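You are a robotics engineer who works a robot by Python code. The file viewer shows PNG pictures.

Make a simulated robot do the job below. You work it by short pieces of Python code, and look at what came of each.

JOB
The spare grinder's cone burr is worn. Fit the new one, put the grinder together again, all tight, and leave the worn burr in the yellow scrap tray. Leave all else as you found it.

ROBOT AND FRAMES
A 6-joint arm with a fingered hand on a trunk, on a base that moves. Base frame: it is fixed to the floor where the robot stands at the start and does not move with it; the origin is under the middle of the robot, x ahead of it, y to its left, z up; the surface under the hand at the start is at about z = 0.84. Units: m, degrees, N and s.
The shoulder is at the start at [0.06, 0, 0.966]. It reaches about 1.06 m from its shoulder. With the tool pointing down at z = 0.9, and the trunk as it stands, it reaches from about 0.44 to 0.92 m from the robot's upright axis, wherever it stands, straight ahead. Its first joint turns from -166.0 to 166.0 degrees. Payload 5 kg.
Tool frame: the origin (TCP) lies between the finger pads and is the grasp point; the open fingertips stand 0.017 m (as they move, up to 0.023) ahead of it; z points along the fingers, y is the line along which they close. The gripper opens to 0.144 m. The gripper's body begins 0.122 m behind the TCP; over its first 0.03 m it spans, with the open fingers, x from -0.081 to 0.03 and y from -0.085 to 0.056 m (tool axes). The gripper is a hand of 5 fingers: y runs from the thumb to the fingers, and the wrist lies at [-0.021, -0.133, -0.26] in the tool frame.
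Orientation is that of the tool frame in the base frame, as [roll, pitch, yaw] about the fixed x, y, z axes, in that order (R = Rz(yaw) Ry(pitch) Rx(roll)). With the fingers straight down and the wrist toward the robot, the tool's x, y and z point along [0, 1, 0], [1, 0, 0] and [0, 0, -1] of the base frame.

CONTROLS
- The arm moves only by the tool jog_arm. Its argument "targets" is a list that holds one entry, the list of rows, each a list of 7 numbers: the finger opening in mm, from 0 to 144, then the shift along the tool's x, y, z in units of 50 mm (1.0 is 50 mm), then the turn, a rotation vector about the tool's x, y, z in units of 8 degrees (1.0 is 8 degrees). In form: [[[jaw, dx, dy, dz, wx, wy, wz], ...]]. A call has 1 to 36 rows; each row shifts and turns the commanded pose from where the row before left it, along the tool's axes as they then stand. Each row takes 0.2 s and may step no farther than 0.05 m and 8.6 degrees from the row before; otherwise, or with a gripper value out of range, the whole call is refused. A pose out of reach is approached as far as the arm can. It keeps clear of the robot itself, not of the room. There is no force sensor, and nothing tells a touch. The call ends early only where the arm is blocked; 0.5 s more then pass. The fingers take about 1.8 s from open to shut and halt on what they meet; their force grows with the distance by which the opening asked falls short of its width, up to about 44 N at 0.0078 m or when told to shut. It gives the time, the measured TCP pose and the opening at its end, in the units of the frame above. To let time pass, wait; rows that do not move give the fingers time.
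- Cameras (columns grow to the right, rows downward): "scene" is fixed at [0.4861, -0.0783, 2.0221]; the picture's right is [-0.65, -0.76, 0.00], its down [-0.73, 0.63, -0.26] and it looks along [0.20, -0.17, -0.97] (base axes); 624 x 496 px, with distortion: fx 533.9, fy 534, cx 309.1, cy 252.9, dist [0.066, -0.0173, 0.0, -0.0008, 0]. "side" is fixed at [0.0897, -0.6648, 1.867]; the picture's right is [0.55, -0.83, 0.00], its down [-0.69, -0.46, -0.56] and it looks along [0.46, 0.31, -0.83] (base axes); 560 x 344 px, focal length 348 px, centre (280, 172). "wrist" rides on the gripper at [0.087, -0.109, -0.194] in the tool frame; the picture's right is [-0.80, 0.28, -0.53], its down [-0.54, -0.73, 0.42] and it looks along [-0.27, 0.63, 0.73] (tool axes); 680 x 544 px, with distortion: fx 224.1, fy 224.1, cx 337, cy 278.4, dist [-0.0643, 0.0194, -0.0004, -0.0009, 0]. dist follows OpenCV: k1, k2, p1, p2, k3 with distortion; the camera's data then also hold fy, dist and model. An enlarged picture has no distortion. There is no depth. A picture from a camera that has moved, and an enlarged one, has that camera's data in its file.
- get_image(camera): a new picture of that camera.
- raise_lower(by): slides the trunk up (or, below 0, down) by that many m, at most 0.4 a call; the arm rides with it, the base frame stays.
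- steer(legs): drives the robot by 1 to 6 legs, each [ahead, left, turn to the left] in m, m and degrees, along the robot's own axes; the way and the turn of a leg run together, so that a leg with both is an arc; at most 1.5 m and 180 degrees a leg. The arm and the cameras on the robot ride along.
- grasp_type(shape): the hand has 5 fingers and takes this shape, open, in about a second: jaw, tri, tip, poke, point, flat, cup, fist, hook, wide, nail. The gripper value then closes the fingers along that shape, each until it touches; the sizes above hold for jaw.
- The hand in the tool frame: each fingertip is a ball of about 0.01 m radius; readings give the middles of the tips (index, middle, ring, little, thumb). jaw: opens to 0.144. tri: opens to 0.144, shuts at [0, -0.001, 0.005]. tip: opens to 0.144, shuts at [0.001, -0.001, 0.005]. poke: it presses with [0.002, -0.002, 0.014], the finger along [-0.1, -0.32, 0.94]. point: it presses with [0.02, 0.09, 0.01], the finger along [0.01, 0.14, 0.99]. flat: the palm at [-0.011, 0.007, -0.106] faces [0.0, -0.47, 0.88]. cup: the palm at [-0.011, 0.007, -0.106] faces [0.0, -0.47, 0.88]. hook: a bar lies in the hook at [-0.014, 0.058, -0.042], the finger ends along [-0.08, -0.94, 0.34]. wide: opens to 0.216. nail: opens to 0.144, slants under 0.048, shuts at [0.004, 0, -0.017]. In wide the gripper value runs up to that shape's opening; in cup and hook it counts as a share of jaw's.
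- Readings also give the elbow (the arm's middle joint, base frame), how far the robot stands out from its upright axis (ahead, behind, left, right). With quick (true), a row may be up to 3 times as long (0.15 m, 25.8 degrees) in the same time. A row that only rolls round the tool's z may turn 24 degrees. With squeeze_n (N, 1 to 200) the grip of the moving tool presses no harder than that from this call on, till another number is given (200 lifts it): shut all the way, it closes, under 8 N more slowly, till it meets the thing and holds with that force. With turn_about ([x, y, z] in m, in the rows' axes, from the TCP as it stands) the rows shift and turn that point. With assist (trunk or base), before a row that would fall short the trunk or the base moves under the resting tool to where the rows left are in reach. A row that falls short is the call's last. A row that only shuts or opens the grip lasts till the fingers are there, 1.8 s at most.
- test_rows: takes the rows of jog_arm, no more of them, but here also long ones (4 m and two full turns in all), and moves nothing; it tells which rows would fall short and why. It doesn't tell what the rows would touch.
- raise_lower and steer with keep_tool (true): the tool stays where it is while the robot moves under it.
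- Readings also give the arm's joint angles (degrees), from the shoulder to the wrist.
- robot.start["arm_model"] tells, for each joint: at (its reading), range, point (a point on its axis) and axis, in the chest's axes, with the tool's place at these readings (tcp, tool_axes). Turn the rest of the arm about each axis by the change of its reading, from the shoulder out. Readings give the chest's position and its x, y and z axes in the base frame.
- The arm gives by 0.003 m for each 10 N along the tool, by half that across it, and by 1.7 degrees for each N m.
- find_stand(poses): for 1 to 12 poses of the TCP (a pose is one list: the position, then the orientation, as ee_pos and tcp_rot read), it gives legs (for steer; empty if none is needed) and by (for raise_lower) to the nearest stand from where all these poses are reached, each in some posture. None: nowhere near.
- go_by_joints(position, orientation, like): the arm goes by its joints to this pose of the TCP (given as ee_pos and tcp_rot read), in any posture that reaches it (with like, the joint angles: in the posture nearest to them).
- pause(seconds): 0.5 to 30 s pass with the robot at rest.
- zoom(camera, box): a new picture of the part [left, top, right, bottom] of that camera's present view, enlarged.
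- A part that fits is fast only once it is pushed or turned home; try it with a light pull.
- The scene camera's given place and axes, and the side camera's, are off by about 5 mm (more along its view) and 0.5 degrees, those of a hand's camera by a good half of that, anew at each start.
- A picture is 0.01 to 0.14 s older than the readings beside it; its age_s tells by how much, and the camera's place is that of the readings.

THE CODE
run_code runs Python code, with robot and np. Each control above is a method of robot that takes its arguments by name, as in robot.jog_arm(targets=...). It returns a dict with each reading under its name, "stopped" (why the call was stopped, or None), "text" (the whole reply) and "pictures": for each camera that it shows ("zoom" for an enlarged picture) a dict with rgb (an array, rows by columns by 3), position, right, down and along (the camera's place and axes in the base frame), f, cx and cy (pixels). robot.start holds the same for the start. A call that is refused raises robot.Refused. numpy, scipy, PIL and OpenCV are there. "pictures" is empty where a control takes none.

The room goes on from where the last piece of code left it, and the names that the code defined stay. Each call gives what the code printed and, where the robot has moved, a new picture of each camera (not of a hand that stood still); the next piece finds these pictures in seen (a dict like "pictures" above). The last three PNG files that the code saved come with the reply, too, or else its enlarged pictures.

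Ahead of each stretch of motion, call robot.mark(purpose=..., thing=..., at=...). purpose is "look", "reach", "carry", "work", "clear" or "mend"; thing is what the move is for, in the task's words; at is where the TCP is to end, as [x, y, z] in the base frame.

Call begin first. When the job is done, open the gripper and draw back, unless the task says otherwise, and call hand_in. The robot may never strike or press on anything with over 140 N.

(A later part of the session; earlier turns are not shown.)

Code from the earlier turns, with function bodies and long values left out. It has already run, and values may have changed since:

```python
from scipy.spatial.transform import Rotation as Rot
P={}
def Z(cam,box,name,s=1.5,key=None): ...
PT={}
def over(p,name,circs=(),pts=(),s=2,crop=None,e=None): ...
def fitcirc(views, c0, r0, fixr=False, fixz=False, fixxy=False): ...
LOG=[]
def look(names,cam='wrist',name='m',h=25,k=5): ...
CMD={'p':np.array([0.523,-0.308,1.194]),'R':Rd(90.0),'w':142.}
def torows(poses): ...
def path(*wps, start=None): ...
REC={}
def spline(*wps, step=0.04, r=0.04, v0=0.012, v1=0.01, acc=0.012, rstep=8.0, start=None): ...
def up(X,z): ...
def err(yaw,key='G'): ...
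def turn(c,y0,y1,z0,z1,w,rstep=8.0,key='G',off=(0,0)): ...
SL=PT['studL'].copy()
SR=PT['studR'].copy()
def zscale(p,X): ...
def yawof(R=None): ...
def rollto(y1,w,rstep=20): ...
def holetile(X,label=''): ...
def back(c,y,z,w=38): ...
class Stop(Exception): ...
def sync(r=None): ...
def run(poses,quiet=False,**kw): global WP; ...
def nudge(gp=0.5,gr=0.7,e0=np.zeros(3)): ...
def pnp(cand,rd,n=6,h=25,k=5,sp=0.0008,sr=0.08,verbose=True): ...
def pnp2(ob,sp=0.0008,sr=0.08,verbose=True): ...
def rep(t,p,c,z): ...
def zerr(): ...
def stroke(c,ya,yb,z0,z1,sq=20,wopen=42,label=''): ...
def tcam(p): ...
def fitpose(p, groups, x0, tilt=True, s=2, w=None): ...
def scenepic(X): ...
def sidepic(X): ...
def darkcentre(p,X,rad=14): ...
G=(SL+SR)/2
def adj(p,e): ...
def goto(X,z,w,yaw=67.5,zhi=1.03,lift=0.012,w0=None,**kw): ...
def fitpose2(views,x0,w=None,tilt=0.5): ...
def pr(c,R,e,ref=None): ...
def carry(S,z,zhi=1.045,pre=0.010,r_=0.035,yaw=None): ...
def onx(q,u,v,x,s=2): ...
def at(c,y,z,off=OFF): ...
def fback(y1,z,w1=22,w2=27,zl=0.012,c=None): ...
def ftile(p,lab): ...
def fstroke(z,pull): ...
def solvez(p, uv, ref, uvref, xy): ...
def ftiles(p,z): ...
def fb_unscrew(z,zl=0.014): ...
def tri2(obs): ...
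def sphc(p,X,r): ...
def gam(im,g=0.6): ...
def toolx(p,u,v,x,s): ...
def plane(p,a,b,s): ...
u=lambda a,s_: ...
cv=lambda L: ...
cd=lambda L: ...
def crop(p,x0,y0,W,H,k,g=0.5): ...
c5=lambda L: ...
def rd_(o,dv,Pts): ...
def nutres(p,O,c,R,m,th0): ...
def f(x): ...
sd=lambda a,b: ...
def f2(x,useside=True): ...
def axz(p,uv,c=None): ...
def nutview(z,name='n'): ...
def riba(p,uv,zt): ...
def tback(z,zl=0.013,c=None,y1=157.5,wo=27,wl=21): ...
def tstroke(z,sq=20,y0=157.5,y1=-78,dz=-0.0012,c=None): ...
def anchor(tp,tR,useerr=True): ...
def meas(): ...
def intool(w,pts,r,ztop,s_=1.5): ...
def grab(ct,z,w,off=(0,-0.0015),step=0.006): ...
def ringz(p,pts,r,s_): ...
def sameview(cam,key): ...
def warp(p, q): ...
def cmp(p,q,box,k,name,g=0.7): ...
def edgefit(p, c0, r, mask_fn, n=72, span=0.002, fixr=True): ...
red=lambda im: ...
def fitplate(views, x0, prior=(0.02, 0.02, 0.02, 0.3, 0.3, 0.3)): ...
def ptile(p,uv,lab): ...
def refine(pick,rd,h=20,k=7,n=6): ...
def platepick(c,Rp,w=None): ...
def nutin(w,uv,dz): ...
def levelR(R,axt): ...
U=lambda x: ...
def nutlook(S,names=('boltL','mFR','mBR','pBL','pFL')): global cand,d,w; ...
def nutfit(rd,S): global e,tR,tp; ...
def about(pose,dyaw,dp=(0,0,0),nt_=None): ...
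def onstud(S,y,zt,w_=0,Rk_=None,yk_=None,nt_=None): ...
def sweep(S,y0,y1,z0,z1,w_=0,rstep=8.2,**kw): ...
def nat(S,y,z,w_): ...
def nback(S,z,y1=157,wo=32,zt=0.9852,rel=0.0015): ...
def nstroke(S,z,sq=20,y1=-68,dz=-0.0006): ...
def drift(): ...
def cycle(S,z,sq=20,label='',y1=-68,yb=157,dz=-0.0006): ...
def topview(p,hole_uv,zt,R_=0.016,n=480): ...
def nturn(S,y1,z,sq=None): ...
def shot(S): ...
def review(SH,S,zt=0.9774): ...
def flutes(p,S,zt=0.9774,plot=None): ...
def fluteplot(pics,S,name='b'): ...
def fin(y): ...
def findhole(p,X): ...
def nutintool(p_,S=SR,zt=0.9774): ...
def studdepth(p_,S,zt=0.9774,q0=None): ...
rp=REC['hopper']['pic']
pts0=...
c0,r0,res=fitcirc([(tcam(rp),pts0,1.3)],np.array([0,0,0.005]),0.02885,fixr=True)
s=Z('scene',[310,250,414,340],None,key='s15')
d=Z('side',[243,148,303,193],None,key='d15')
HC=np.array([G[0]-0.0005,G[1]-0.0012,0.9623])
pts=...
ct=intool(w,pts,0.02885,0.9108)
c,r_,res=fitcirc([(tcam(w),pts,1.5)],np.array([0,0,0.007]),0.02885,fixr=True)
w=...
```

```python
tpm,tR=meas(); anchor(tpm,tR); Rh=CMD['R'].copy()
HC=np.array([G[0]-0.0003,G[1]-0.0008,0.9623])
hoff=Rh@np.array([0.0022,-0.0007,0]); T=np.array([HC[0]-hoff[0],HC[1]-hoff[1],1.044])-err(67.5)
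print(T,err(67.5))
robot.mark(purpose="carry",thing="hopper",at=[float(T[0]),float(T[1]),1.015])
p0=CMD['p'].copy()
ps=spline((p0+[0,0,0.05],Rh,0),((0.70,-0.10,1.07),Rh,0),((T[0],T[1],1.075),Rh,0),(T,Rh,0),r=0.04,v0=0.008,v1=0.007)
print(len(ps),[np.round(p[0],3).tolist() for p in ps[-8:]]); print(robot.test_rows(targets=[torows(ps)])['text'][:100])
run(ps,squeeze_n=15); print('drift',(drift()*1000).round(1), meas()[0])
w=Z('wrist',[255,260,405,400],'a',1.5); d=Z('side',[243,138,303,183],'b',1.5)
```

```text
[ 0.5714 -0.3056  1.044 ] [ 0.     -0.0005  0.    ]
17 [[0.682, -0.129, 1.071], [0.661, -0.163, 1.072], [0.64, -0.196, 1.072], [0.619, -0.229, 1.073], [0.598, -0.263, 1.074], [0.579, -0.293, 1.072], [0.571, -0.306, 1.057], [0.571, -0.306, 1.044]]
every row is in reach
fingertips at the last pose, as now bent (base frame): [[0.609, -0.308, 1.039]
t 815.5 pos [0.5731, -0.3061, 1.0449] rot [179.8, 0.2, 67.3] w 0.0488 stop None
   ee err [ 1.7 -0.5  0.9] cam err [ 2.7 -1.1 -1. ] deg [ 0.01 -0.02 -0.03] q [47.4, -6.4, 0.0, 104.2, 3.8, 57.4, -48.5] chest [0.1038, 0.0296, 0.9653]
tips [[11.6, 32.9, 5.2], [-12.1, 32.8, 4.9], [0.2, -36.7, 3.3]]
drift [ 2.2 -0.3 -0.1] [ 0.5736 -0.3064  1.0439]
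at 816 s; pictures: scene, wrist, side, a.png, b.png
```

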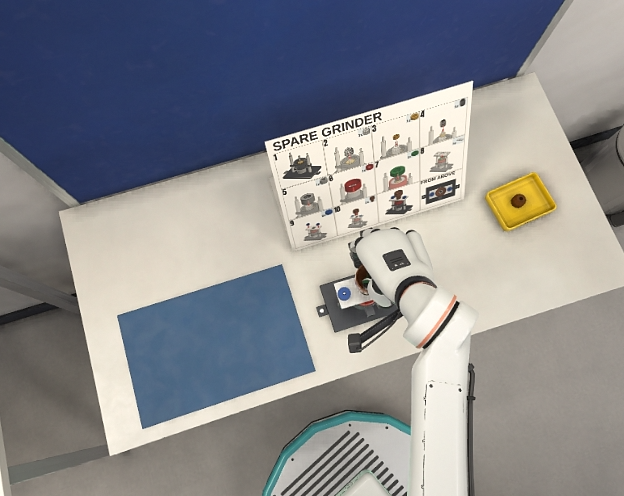

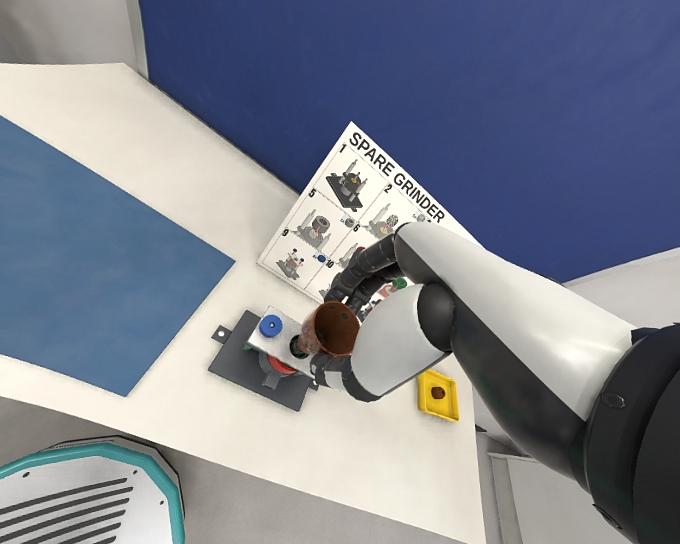

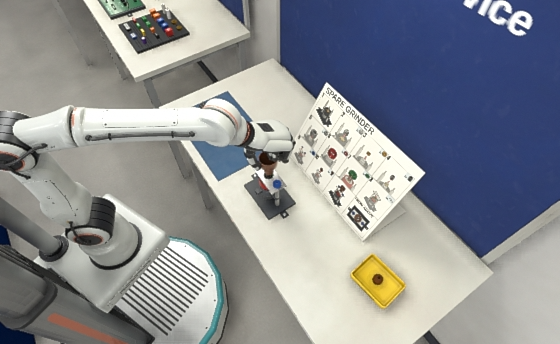

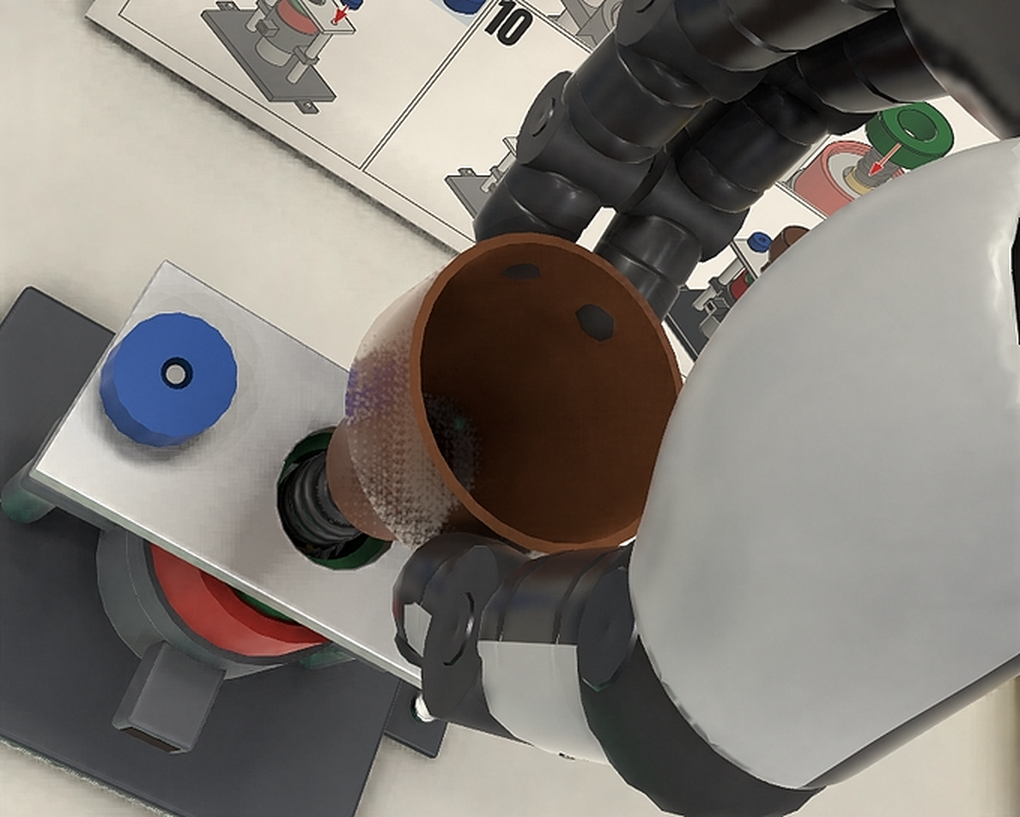

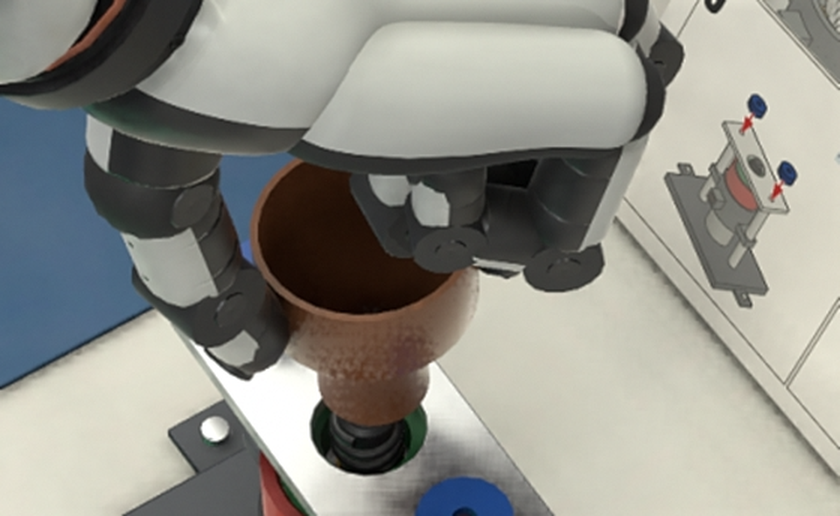

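```python
print(list(PT.keys()))
wh=w; dh=d
cand=look(['studL','boltL','boltR','mFR','mBR'],h=35,k=4)
wz=Z('wrist',[275,290,388,380],'a',2); dz_=Z('side',[243,148,303,193],'b',2)
```

```text
['bBR', 'bFL', 'bFR', 'boltL', 'boltR', 'burr', 'mBL', 'mBR', 'mFL', 'mFR', 'oTL', 'oTR', 'pBL', 'pBR', 'pFL', 'pFR', 'studL', 'studR', 'tBL', 'tBR', 'tFL', 'postL', 'feed', 'shaft']
at 816 s; pictures: m.png, a.png, b.png
```

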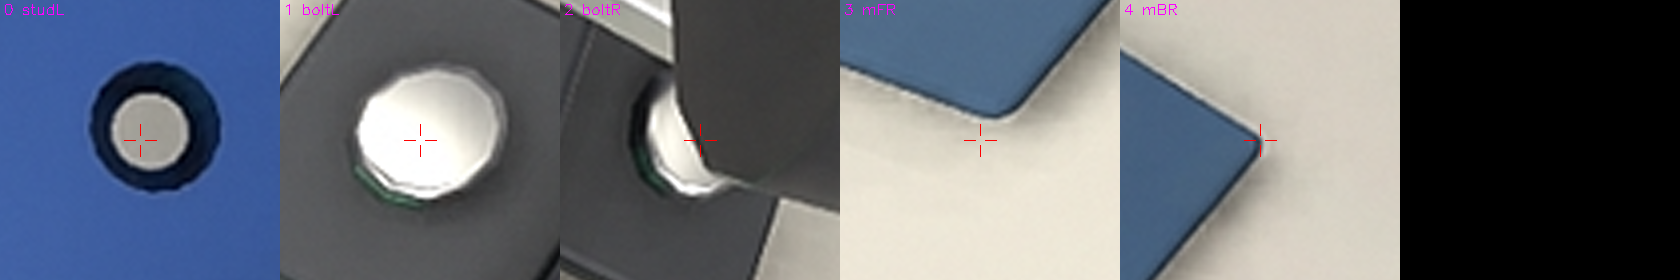

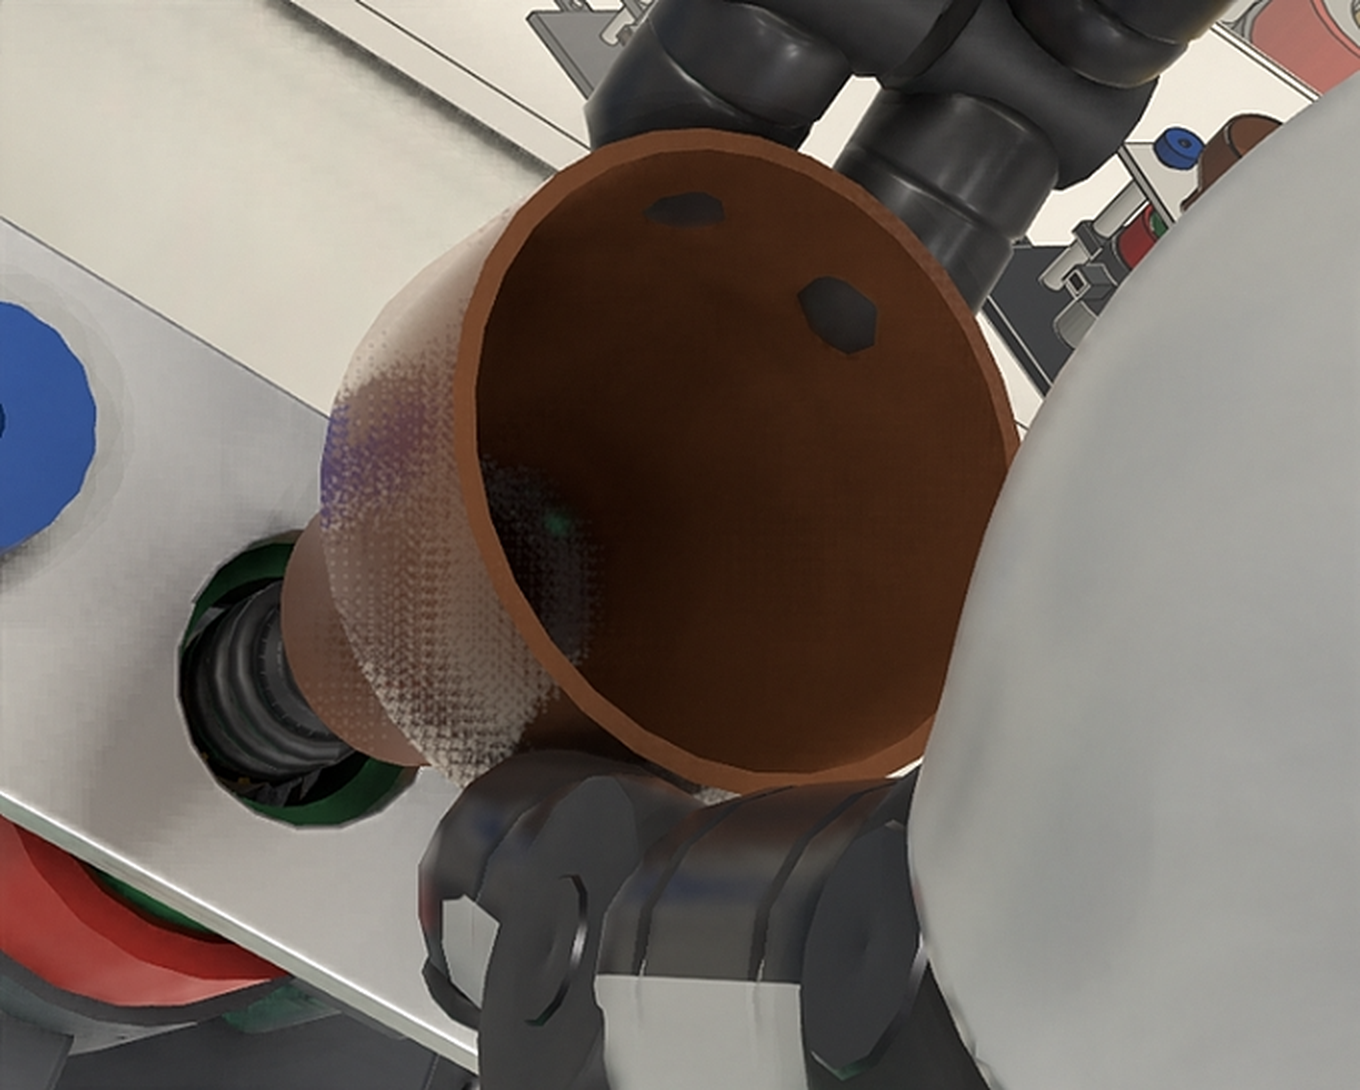

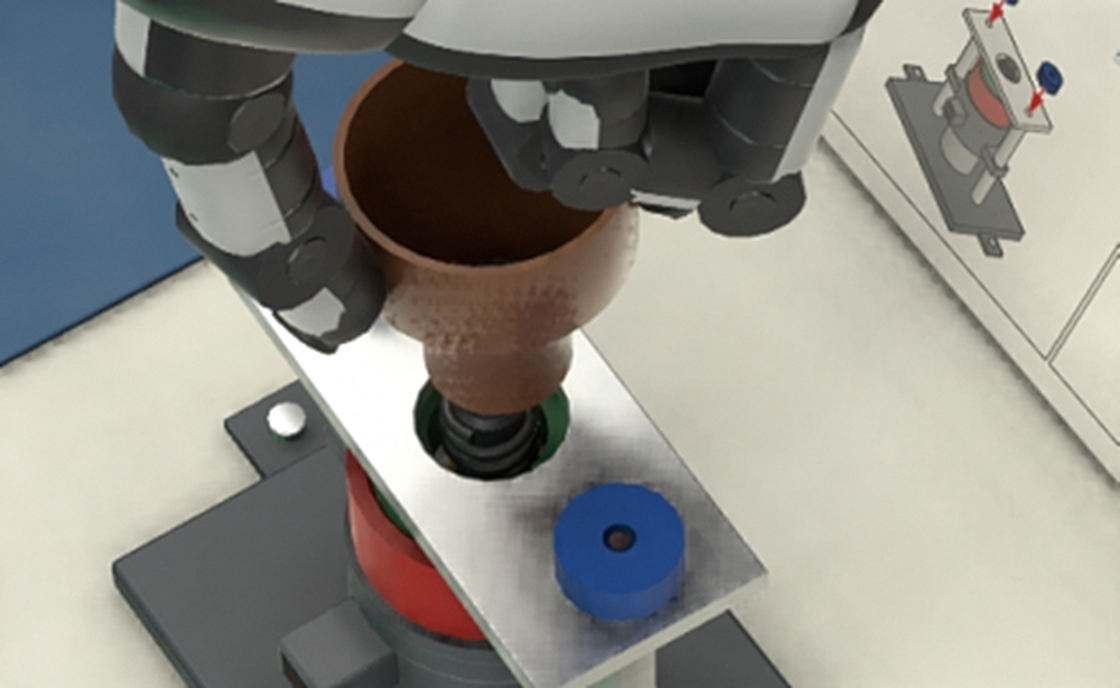

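```python
e,tp,tR=pnp(cand,[(150,131),(430,129),None,(995,121),(1265,142)],h=35,k=4)
wa=adj(wz,e)
rimW=[(700,128),(620,143),(550,180),(497,245),(464,330),(454,410),(466,510),(503,610),(560,690),(630,750),(700,786),(880,777),(1019,440),(996,355),(955,283),(895,212),(830,167),(770,139)]
neckW=[(284,580),(281,615),(290,665),(317,713),(357,750),(400,765)]
holeW=[(178,665),(184,720),(205,765),(245,808),(300,828),(350,823),(395,800),(185,620),(215,570),(262,538)]
rimS=[(372,73),(342,120),(335,160),(348,212),(385,252),(440,275),(495,279),(550,265),(600,235)]
neckS=[(425,355),(432,381),(455,404),(495,414),(540,402),(565,378),(572,352)]
holeS=[(414,415),(424,450),(455,473),(495,479),(535,469),(563,443),(571,415),(425,385)]
for nm,v in (('W',[(wa,holeW,2)]),('S',[(dz_,holeS,2)])):
    print(nm,fitcirc(v,HC,0.01585,fixz=True))
print('both',fitcirc([(wa,holeW,2),(dz_,holeS,2)],HC,0.01585))
print('rim',fitcirc([(wa,rimW,2),(dz_,rimS,2)],np.array([0.573,-0.304,1.052]),0.02885))
print('neck',fitcirc([(wa,neckW,2),(dz_,neckS,2)],np.array([0.573,-0.304,0.982]),0.015))
c,R,res=fitpose2([(wa,2,[(0.02885,0.0705,rimW),(0.015,0,neckW)]),(dz_,2,[(0.02885,0.0705,rimS),(0.015,0,neckS)])],np.array([0.573,-0.304,0.982]))
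print(c,np.degrees(Rot.from_matrix(R).as_rotvec()).round(2),res)
over(wa,'a',circs=[(c,0.015,R),(c+R@[0,0,0.0705],0.02885,R),(HC,0.01585)],s=2); over(dz_,'b',circs=[(c,0.015,R),(c+R@[0,0,0.0705],0.02885,R),(HC,0.01585)],s=2)
```

```text
pnp res 2.0 e [-0.64  0.5   0.25] [-0.02  0.01  0.04] tool [ 0.5735 -0.3062  1.0432] err [ 2.11 -0.64 -0.76] [-0.02 -0.01  0.01]
W (array([ 0.5715, -0.3036,  0.9623]), np.float64(0.01593819937679572), np.float64(0.13774064917445455))
S (array([ 0.5715, -0.3037,  0.9623]), np.float64(0.015938152528858624), np.float64(0.28806885010975936))
both (array([ 0.5715, -0.3037,  0.9622]), np.float64(0.015946125840248133), np.float64(0.3135754946072683))
rim (array([ 0.5732, -0.3043,  1.0507]), np.float64(0.02908934238119289), np.float64(0.7364303212227703))
neck (array([ 0.5731, -0.3048,  0.9837]), np.float64(0.014749139152642005), np.float64(0.21433220730286867))
[ 0.5746 -0.3046  0.981 ] [-0.47 -1.55  0.  ] 1.6435060965857304
at 816 s; pictures: a.png, b.png
```

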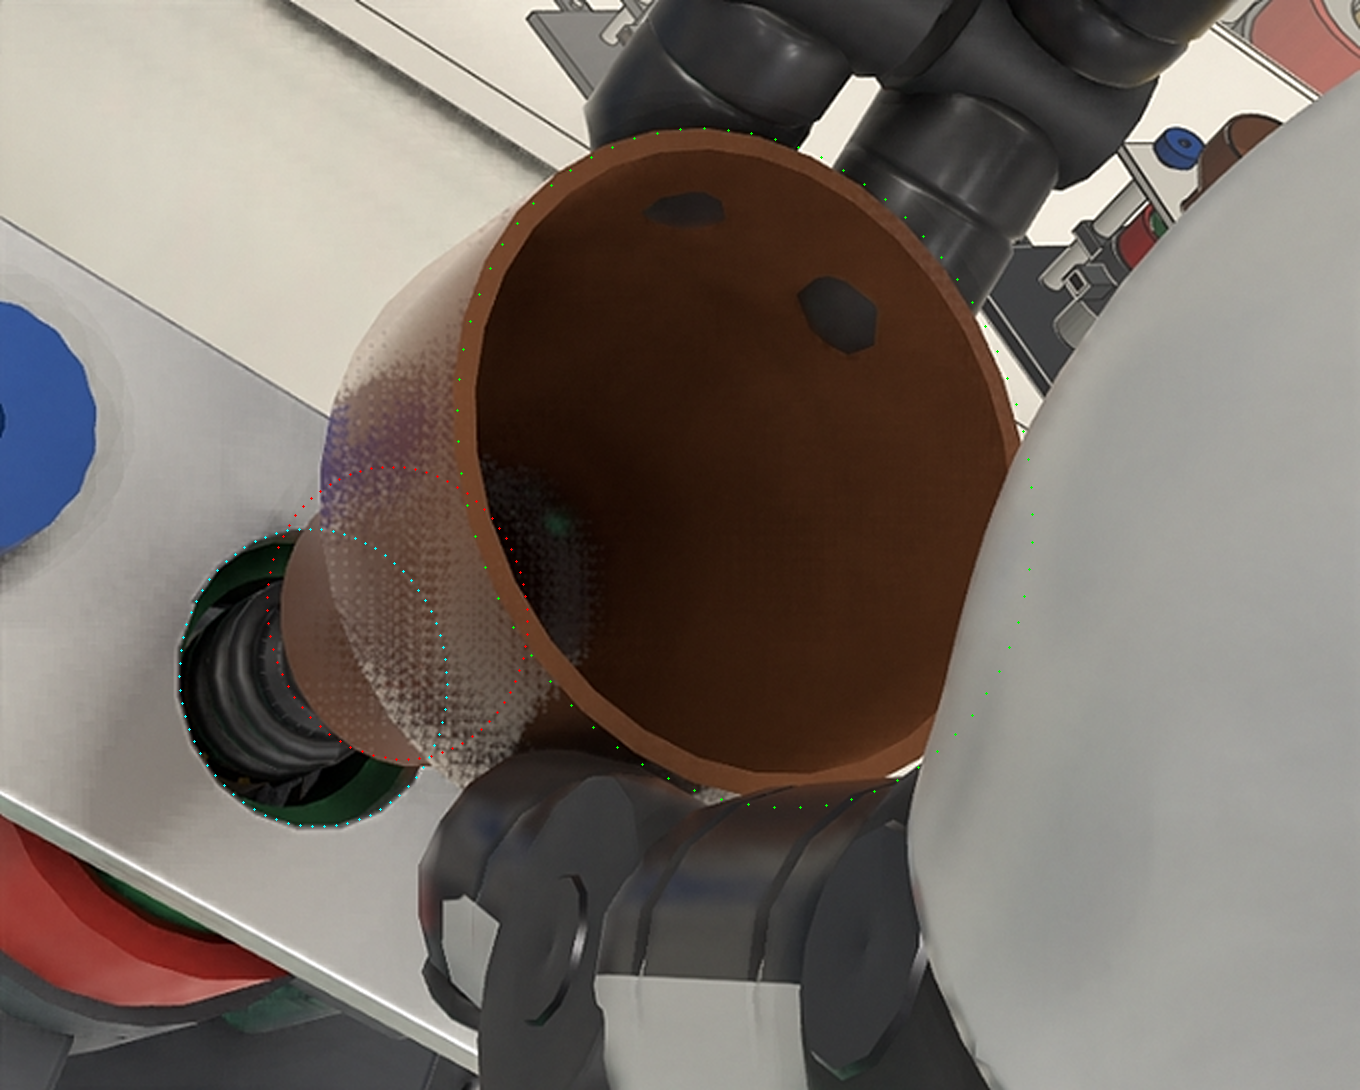

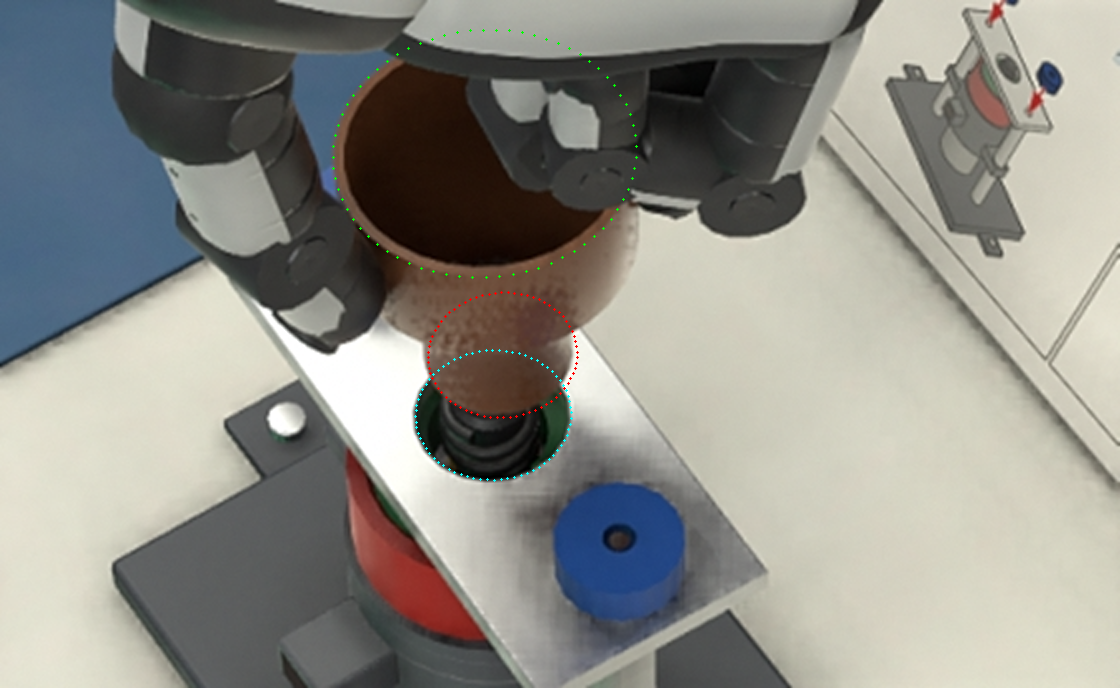

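```python
p0=CMD['p'].copy(); dxy=np.array([-0.0017,0.0011,0])
run(path(dict(p=p0+dxy+[0,0,-0.006],n=2),dict(p=p0+dxy+[0,0,-0.017],step=0.004)),squeeze_n=15); print('drift',(drift()*1000).round(1), meas()[0])
cand=look(['studL','boltL','mFR','mBR'],h=35,k=4)
wz=Z('wrist',[275,290,388,380],'a',2); dz_=Z('side',[243,148,303,193],'b',2)
```

```text
t 816.8 pos [0.5704, -0.3051, 1.0276] rot [180.0, 0.5, 67.5] w 0.0476 stop None
   ee err [ 0.7 -0.6  0.6] cam err [ 1.8 -1.1 -0.1] deg [-0.   -0.15  0.01] q [47.6, -6.6, 0.0, 106.6, 5.4, 54.9, -49.0] chest [0.1038, 0.0296, 0.9652]
tips [[11.6, 32.9, 5.2], [-11.5, 31.4, 6.0], [0.2, -36.7, 3.3]]
drift [ 1.2 -0.4  0.3] [ 0.571  -0.3053  1.0273]
at 817 s; pictures: scene, wrist, side, m.png, a.png, b.png
```

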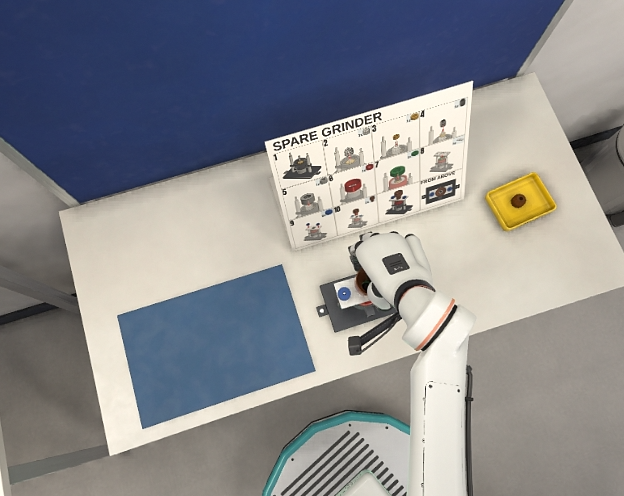

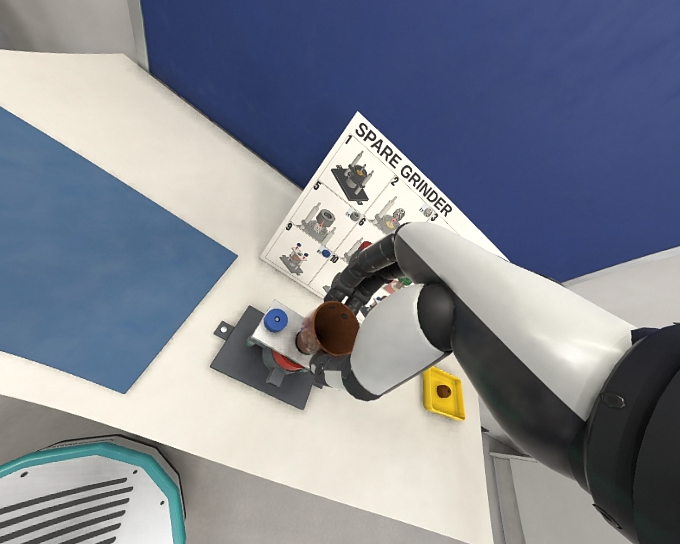

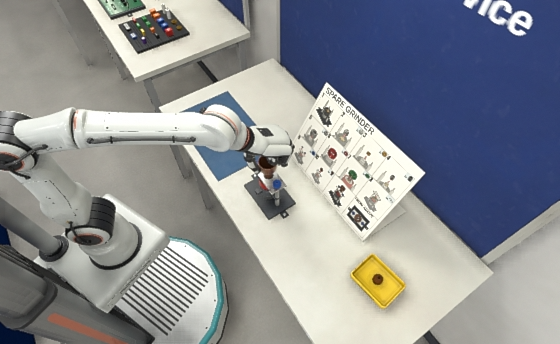

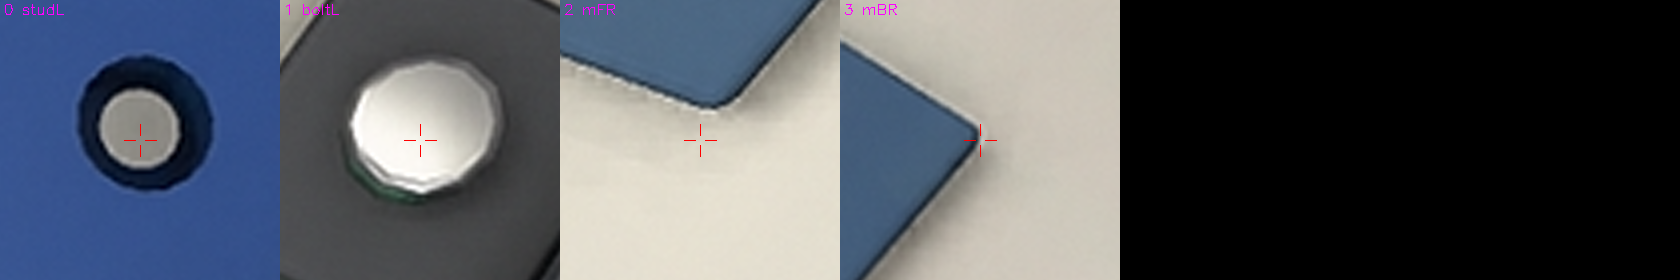

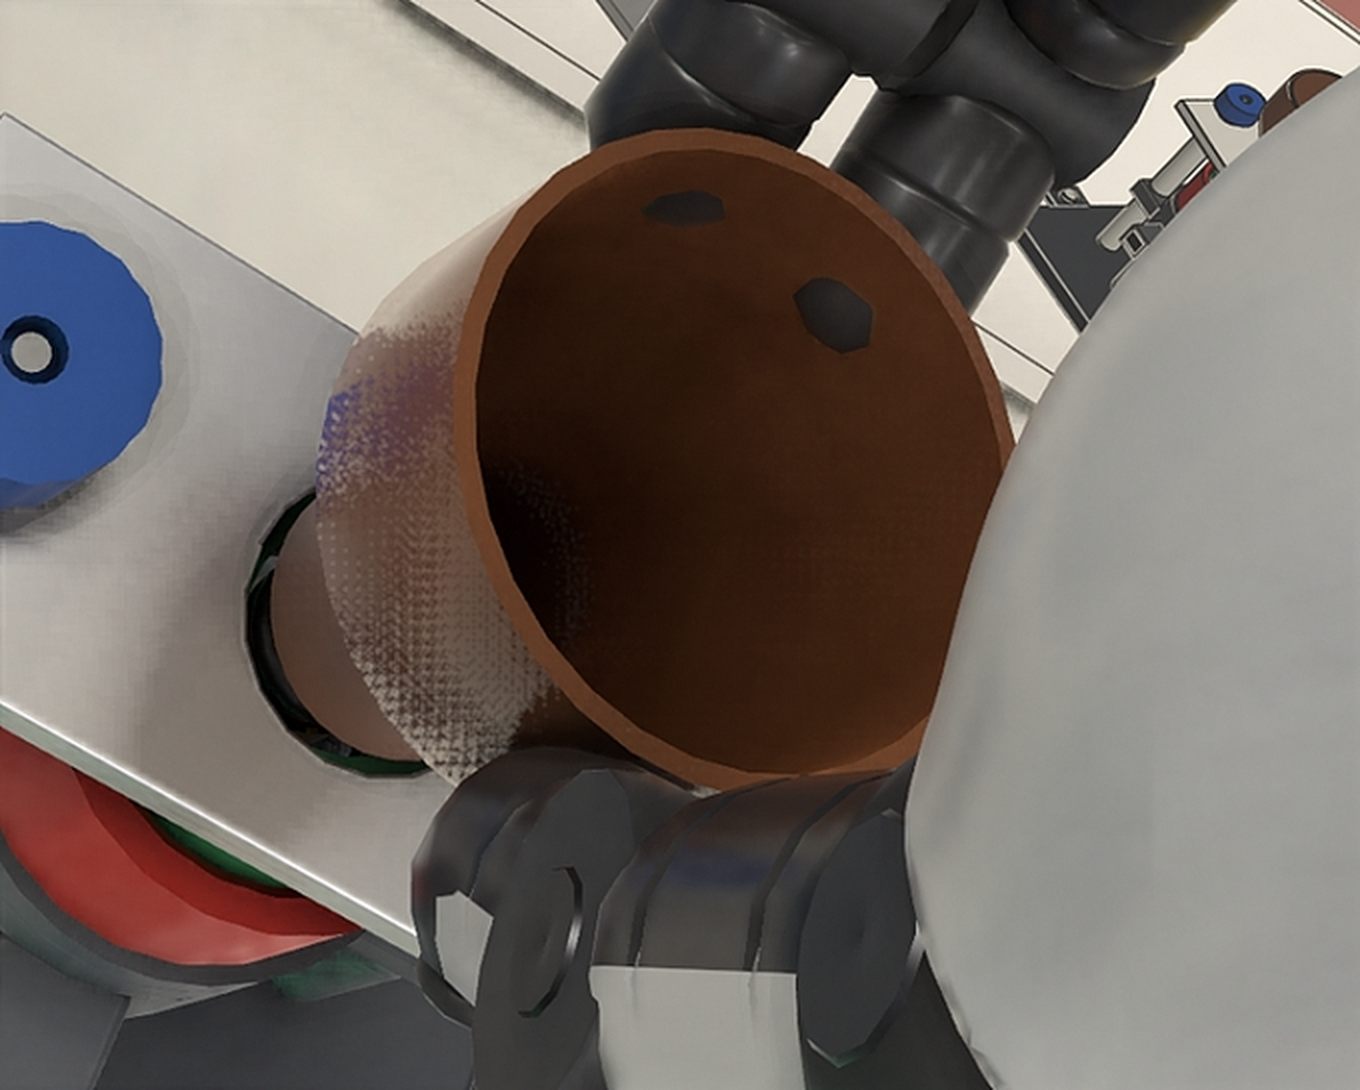

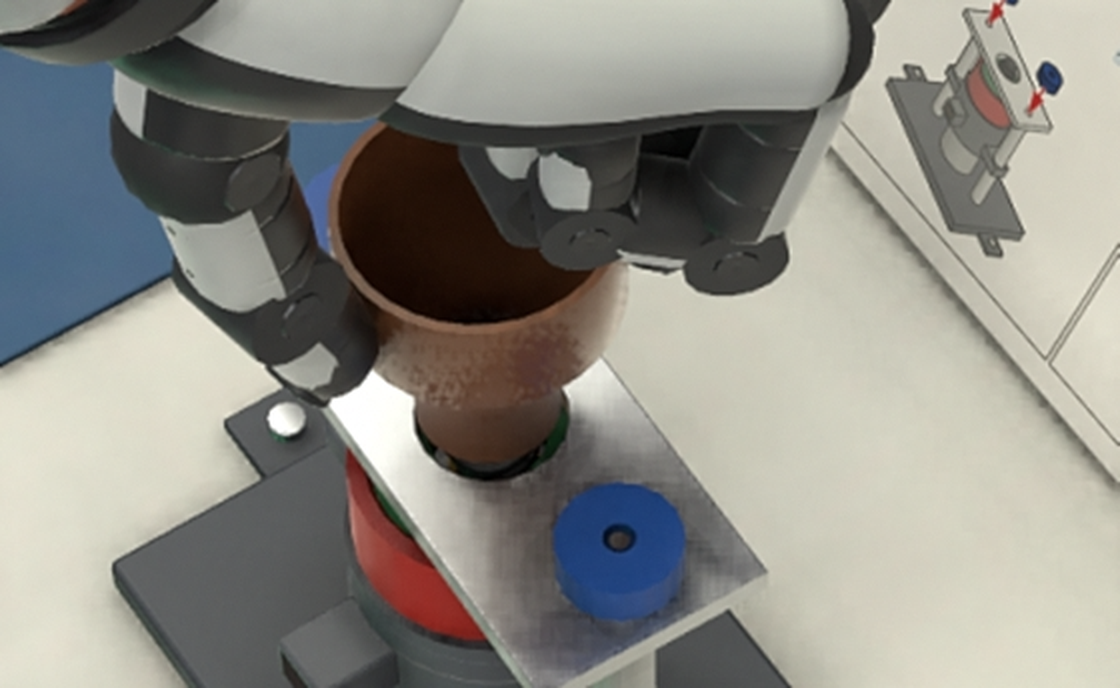

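```python
e,tp,tR=pnp(cand,[(140,128),(424,123),(713,111),(982,135)],h=35,k=4)
wa=adj(wz,e)
neckW=[(274,575),(272,612),(281,660),(308,708),(350,745),(400,762)]
holeW=[(245,610),(252,665),(275,715),(318,757),(370,777),(420,772),(252,560),(275,517),(310,492)]
neckS=[(416,405),(423,430),(447,453),(487,463),(530,452),(555,428),(563,402)]
print('hole',fitcirc([(wa,holeW,2)],HC,0.01585,fixz=True))
print('neck',fitcirc([(wa,neckW,2),(dz_,neckS,2)],np.array([0.5715,-0.304,0.967]),0.01475))
print('neck r',fitcirc([(wa,neckW,2),(dz_,neckS,2)],np.array([0.5715,-0.304,0.967]),0.01475,fixr=True))
```

```text
pnp res 0.95 e [-0.77  0.2   0.81] [-0.03  0.06  0.05] tool [ 0.5707 -0.3054  1.0277] err [ 0.96 -0.94  0.74] [-0.03 -0.09  0.06]
hole (array([ 0.5713, -0.3034,  0.9623]), np.float64(0.01577955787707429), np.float64(0.255924735647034))
neck (array([ 0.5711, -0.3034,  0.9675]), np.float64(0.01494321319053652), np.float64(0.12958624124739976))
neck r (array([ 0.571 , -0.3034,  0.9671]), 0.01475, np.float64(0.21906502400319444))
at 817 s; pictures: none, as the robot has not moved
```

```python
p0=CMD['p'].copy()
run(path(dict(p=p0+[0.0004,-0.0002,-0.004],n=2),dict(p=p0+[0.0004,-0.0002,-0.0118],step=0.002)),squeeze_n=15); print('drift',(drift()*1000).round(1), meas()[0])
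wz=Z('wrist',[275,290,388,380],'a',1.5); dz_=Z('side',[243,148,303,193],'b',2)
over(dz_,'b',circs=[(np.array([0.5715,-0.3037,1.0235]),0.029)],s=2)
```

```text
t 818.2 pos [0.5714, -0.3055, 1.0173] rot [179.8, 0.4, 67.4] w 0.0476 stop None
   ee err [ 1.3 -0.8  2.1] cam err [ 1.8 -0.3  1.8] deg [ 0.04 -0.2   0.02] q [47.5, -6.4, 0.0, 108.0, 6.4, 53.1, -49.1] chest [0.1037, 0.0297, 0.9654]
tips [[11.6, 32.9, 5.2], [-11.5, 31.4, 6.0], [0.2, -36.7, 3.3]]
drift [ 1.5 -0.1  1.9] [ 0.5717 -0.3052  1.0171]
at 818 s; pictures: scene, wrist, side, a.png, b.png
```

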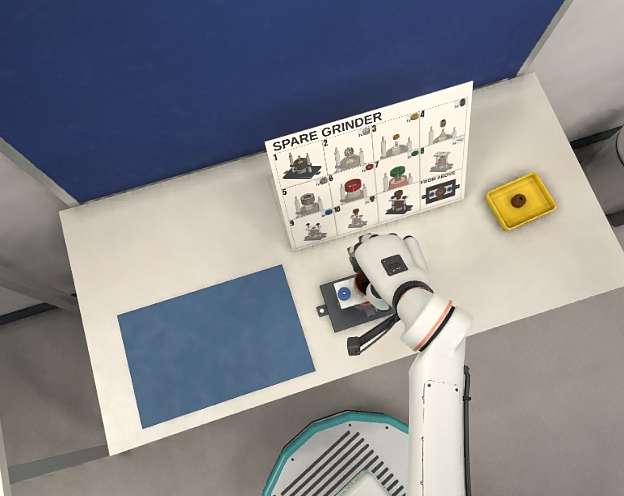

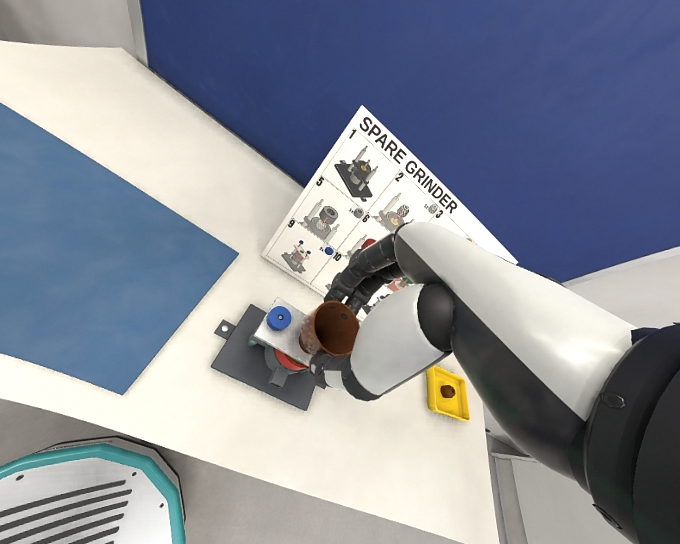

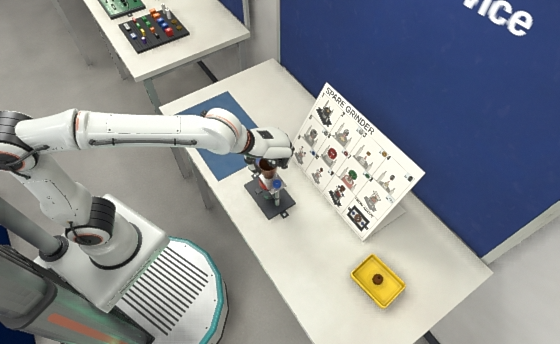

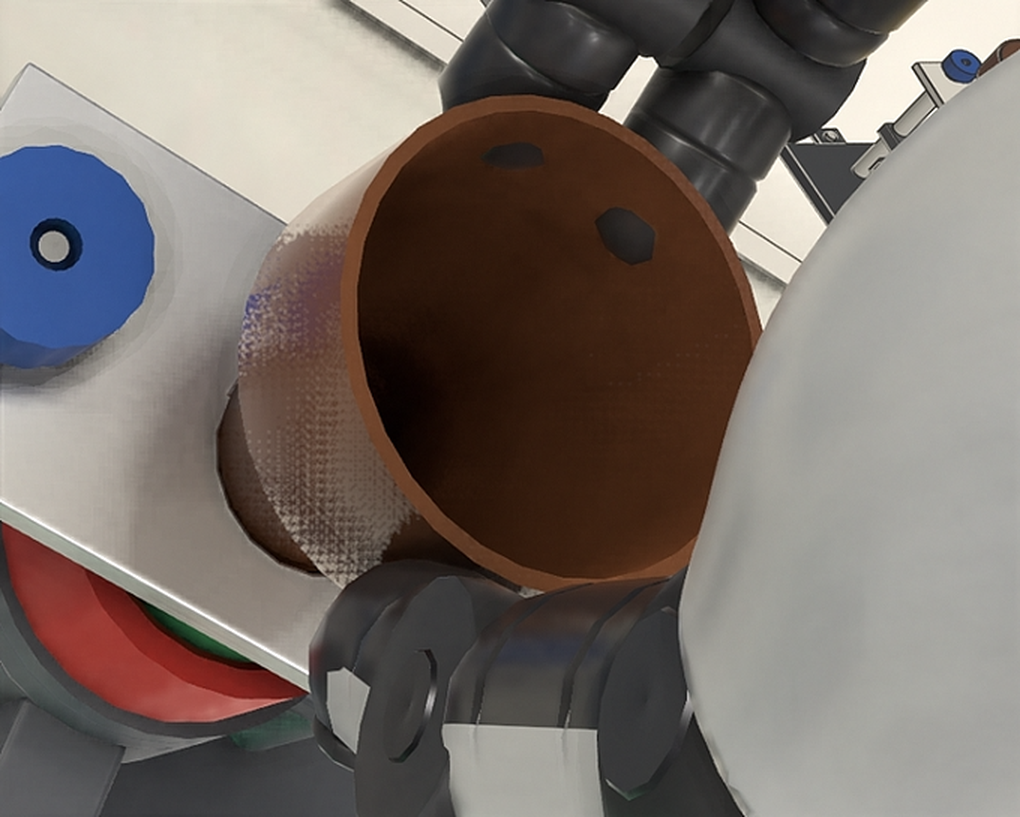

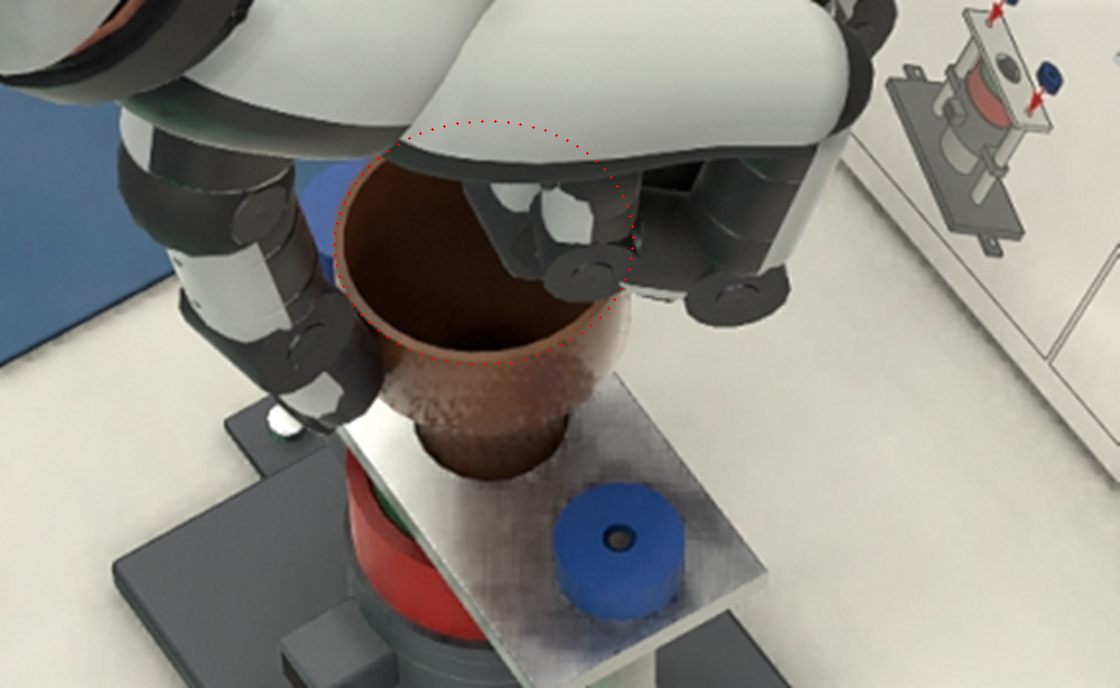

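```python
print(P['d0']['rgb'].shape,P['d0']['f'],dz_['f'],P['s0']['f'])
cmp(P['d0'],dz_,[130,50,400,300],3,'a')
```

```text
(344, 560, 3) 1787.1 2660.7 2951.1
at 818 s; pictures: none, as the robot has not moved
```

```python
cmp(P['d0'],dz_,[130,50,400,300],2,'a')
```

```text
at 818 s; pictures: a.png
```

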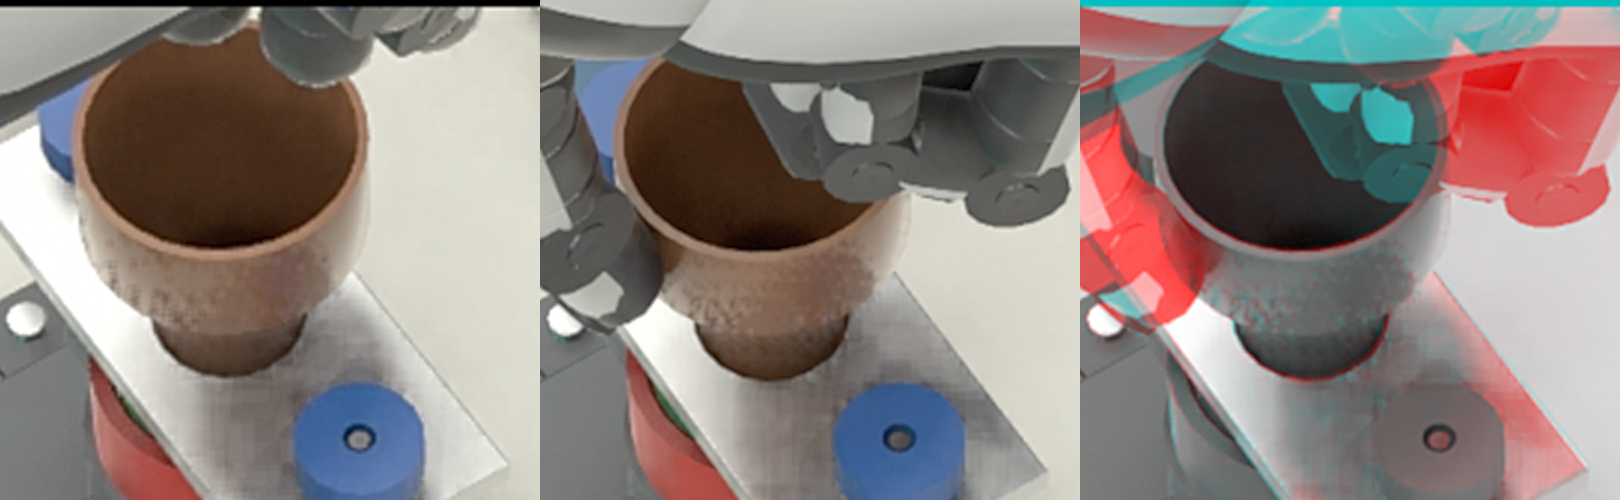

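```python
for i,l in enumerate(LOG[:12]):
    print(i,{k:(np.round(v,4).tolist() if isinstance(v,(np.ndarray,list)) and np.size(v)<=3 else v) for k,v in l.items() if k in ('t','time','ee_pos','tp','cp','opening','gripper','w')}, list(l.keys()) if i==0 else '')
bd=Z('scene',[265,80,475,255],'a',2)
```

```text
0 {'ee_pos': [0.5231, -0.308, 1.1938]} ['stopped', 'text', 'time_s', 'ee_pos', 'tcp_rot', 'grip_width', 'shape', 'fingertips', 'joint angles', 'elbow', 'trunk travel left (down, up)', 'robot x, y, heading', 'stands out', 'chest position', 'chest axes']
1 {'ee_pos': [0.523, -0.308, 1.194]} 
2 {'ee_pos': [0.5697, -0.3021, 1.0549]} 
3 {'ee_pos': [0.5699, -0.3044, 1.0184], 'tp': [0.5697, -0.3038, 1.0171], 'cp': [0.5706, -0.3034, 1.018]} 
4 {'ee_pos': [0.5699, -0.3044, 1.0183], 'tp': [0.5697, -0.3038, 1.017], 'cp': [0.5706, -0.3034, 1.018]} 
5 {'ee_pos': [0.57, -0.303, 1.0303], 'tp': [0.5696, -0.304, 1.0294], 'cp': [0.5706, -0.3034, 1.03]} 
6 {'ee_pos': [0.8315, 0.1102, 0.9104], 'tp': [0.8304, 0.1112, 0.9099], 'cp': [0.8305, 0.1106, 0.91]} 
7 {'ee_pos': [0.8297, 0.1093, 0.9021], 'tp': [0.8296, 0.1104, 0.9016], 'cp': [0.8305, 0.1106, 0.8995]} 
8 {'ee_pos': [0.8289, 0.1098, 0.901], 'tp': [0.8301, 0.1096, 0.8998], 'cp': [0.8305, 0.1106, 0.8995]} 
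9 {'ee_pos': [0.5874, -0.2596, 1.0037], 'tp': [0.5872, -0.2584, 1.0036], 'cp': [0.59, -0.2587, 1.003]} 
10 {'ee_pos': [0.5918, -0.2591, 0.9824], 'tp': [0.5897, -0.257, 0.9807], 'cp': [0.5932, -0.2589, 0.9789]} 
11 {'ee_pos': [0.5904, -0.2598, 0.9808], 'tp': [0.5909, -0.2587, 0.9808], 'cp': [0.5932, -0.2589, 0.9789]}
at 818 s; pictures: a.png
```

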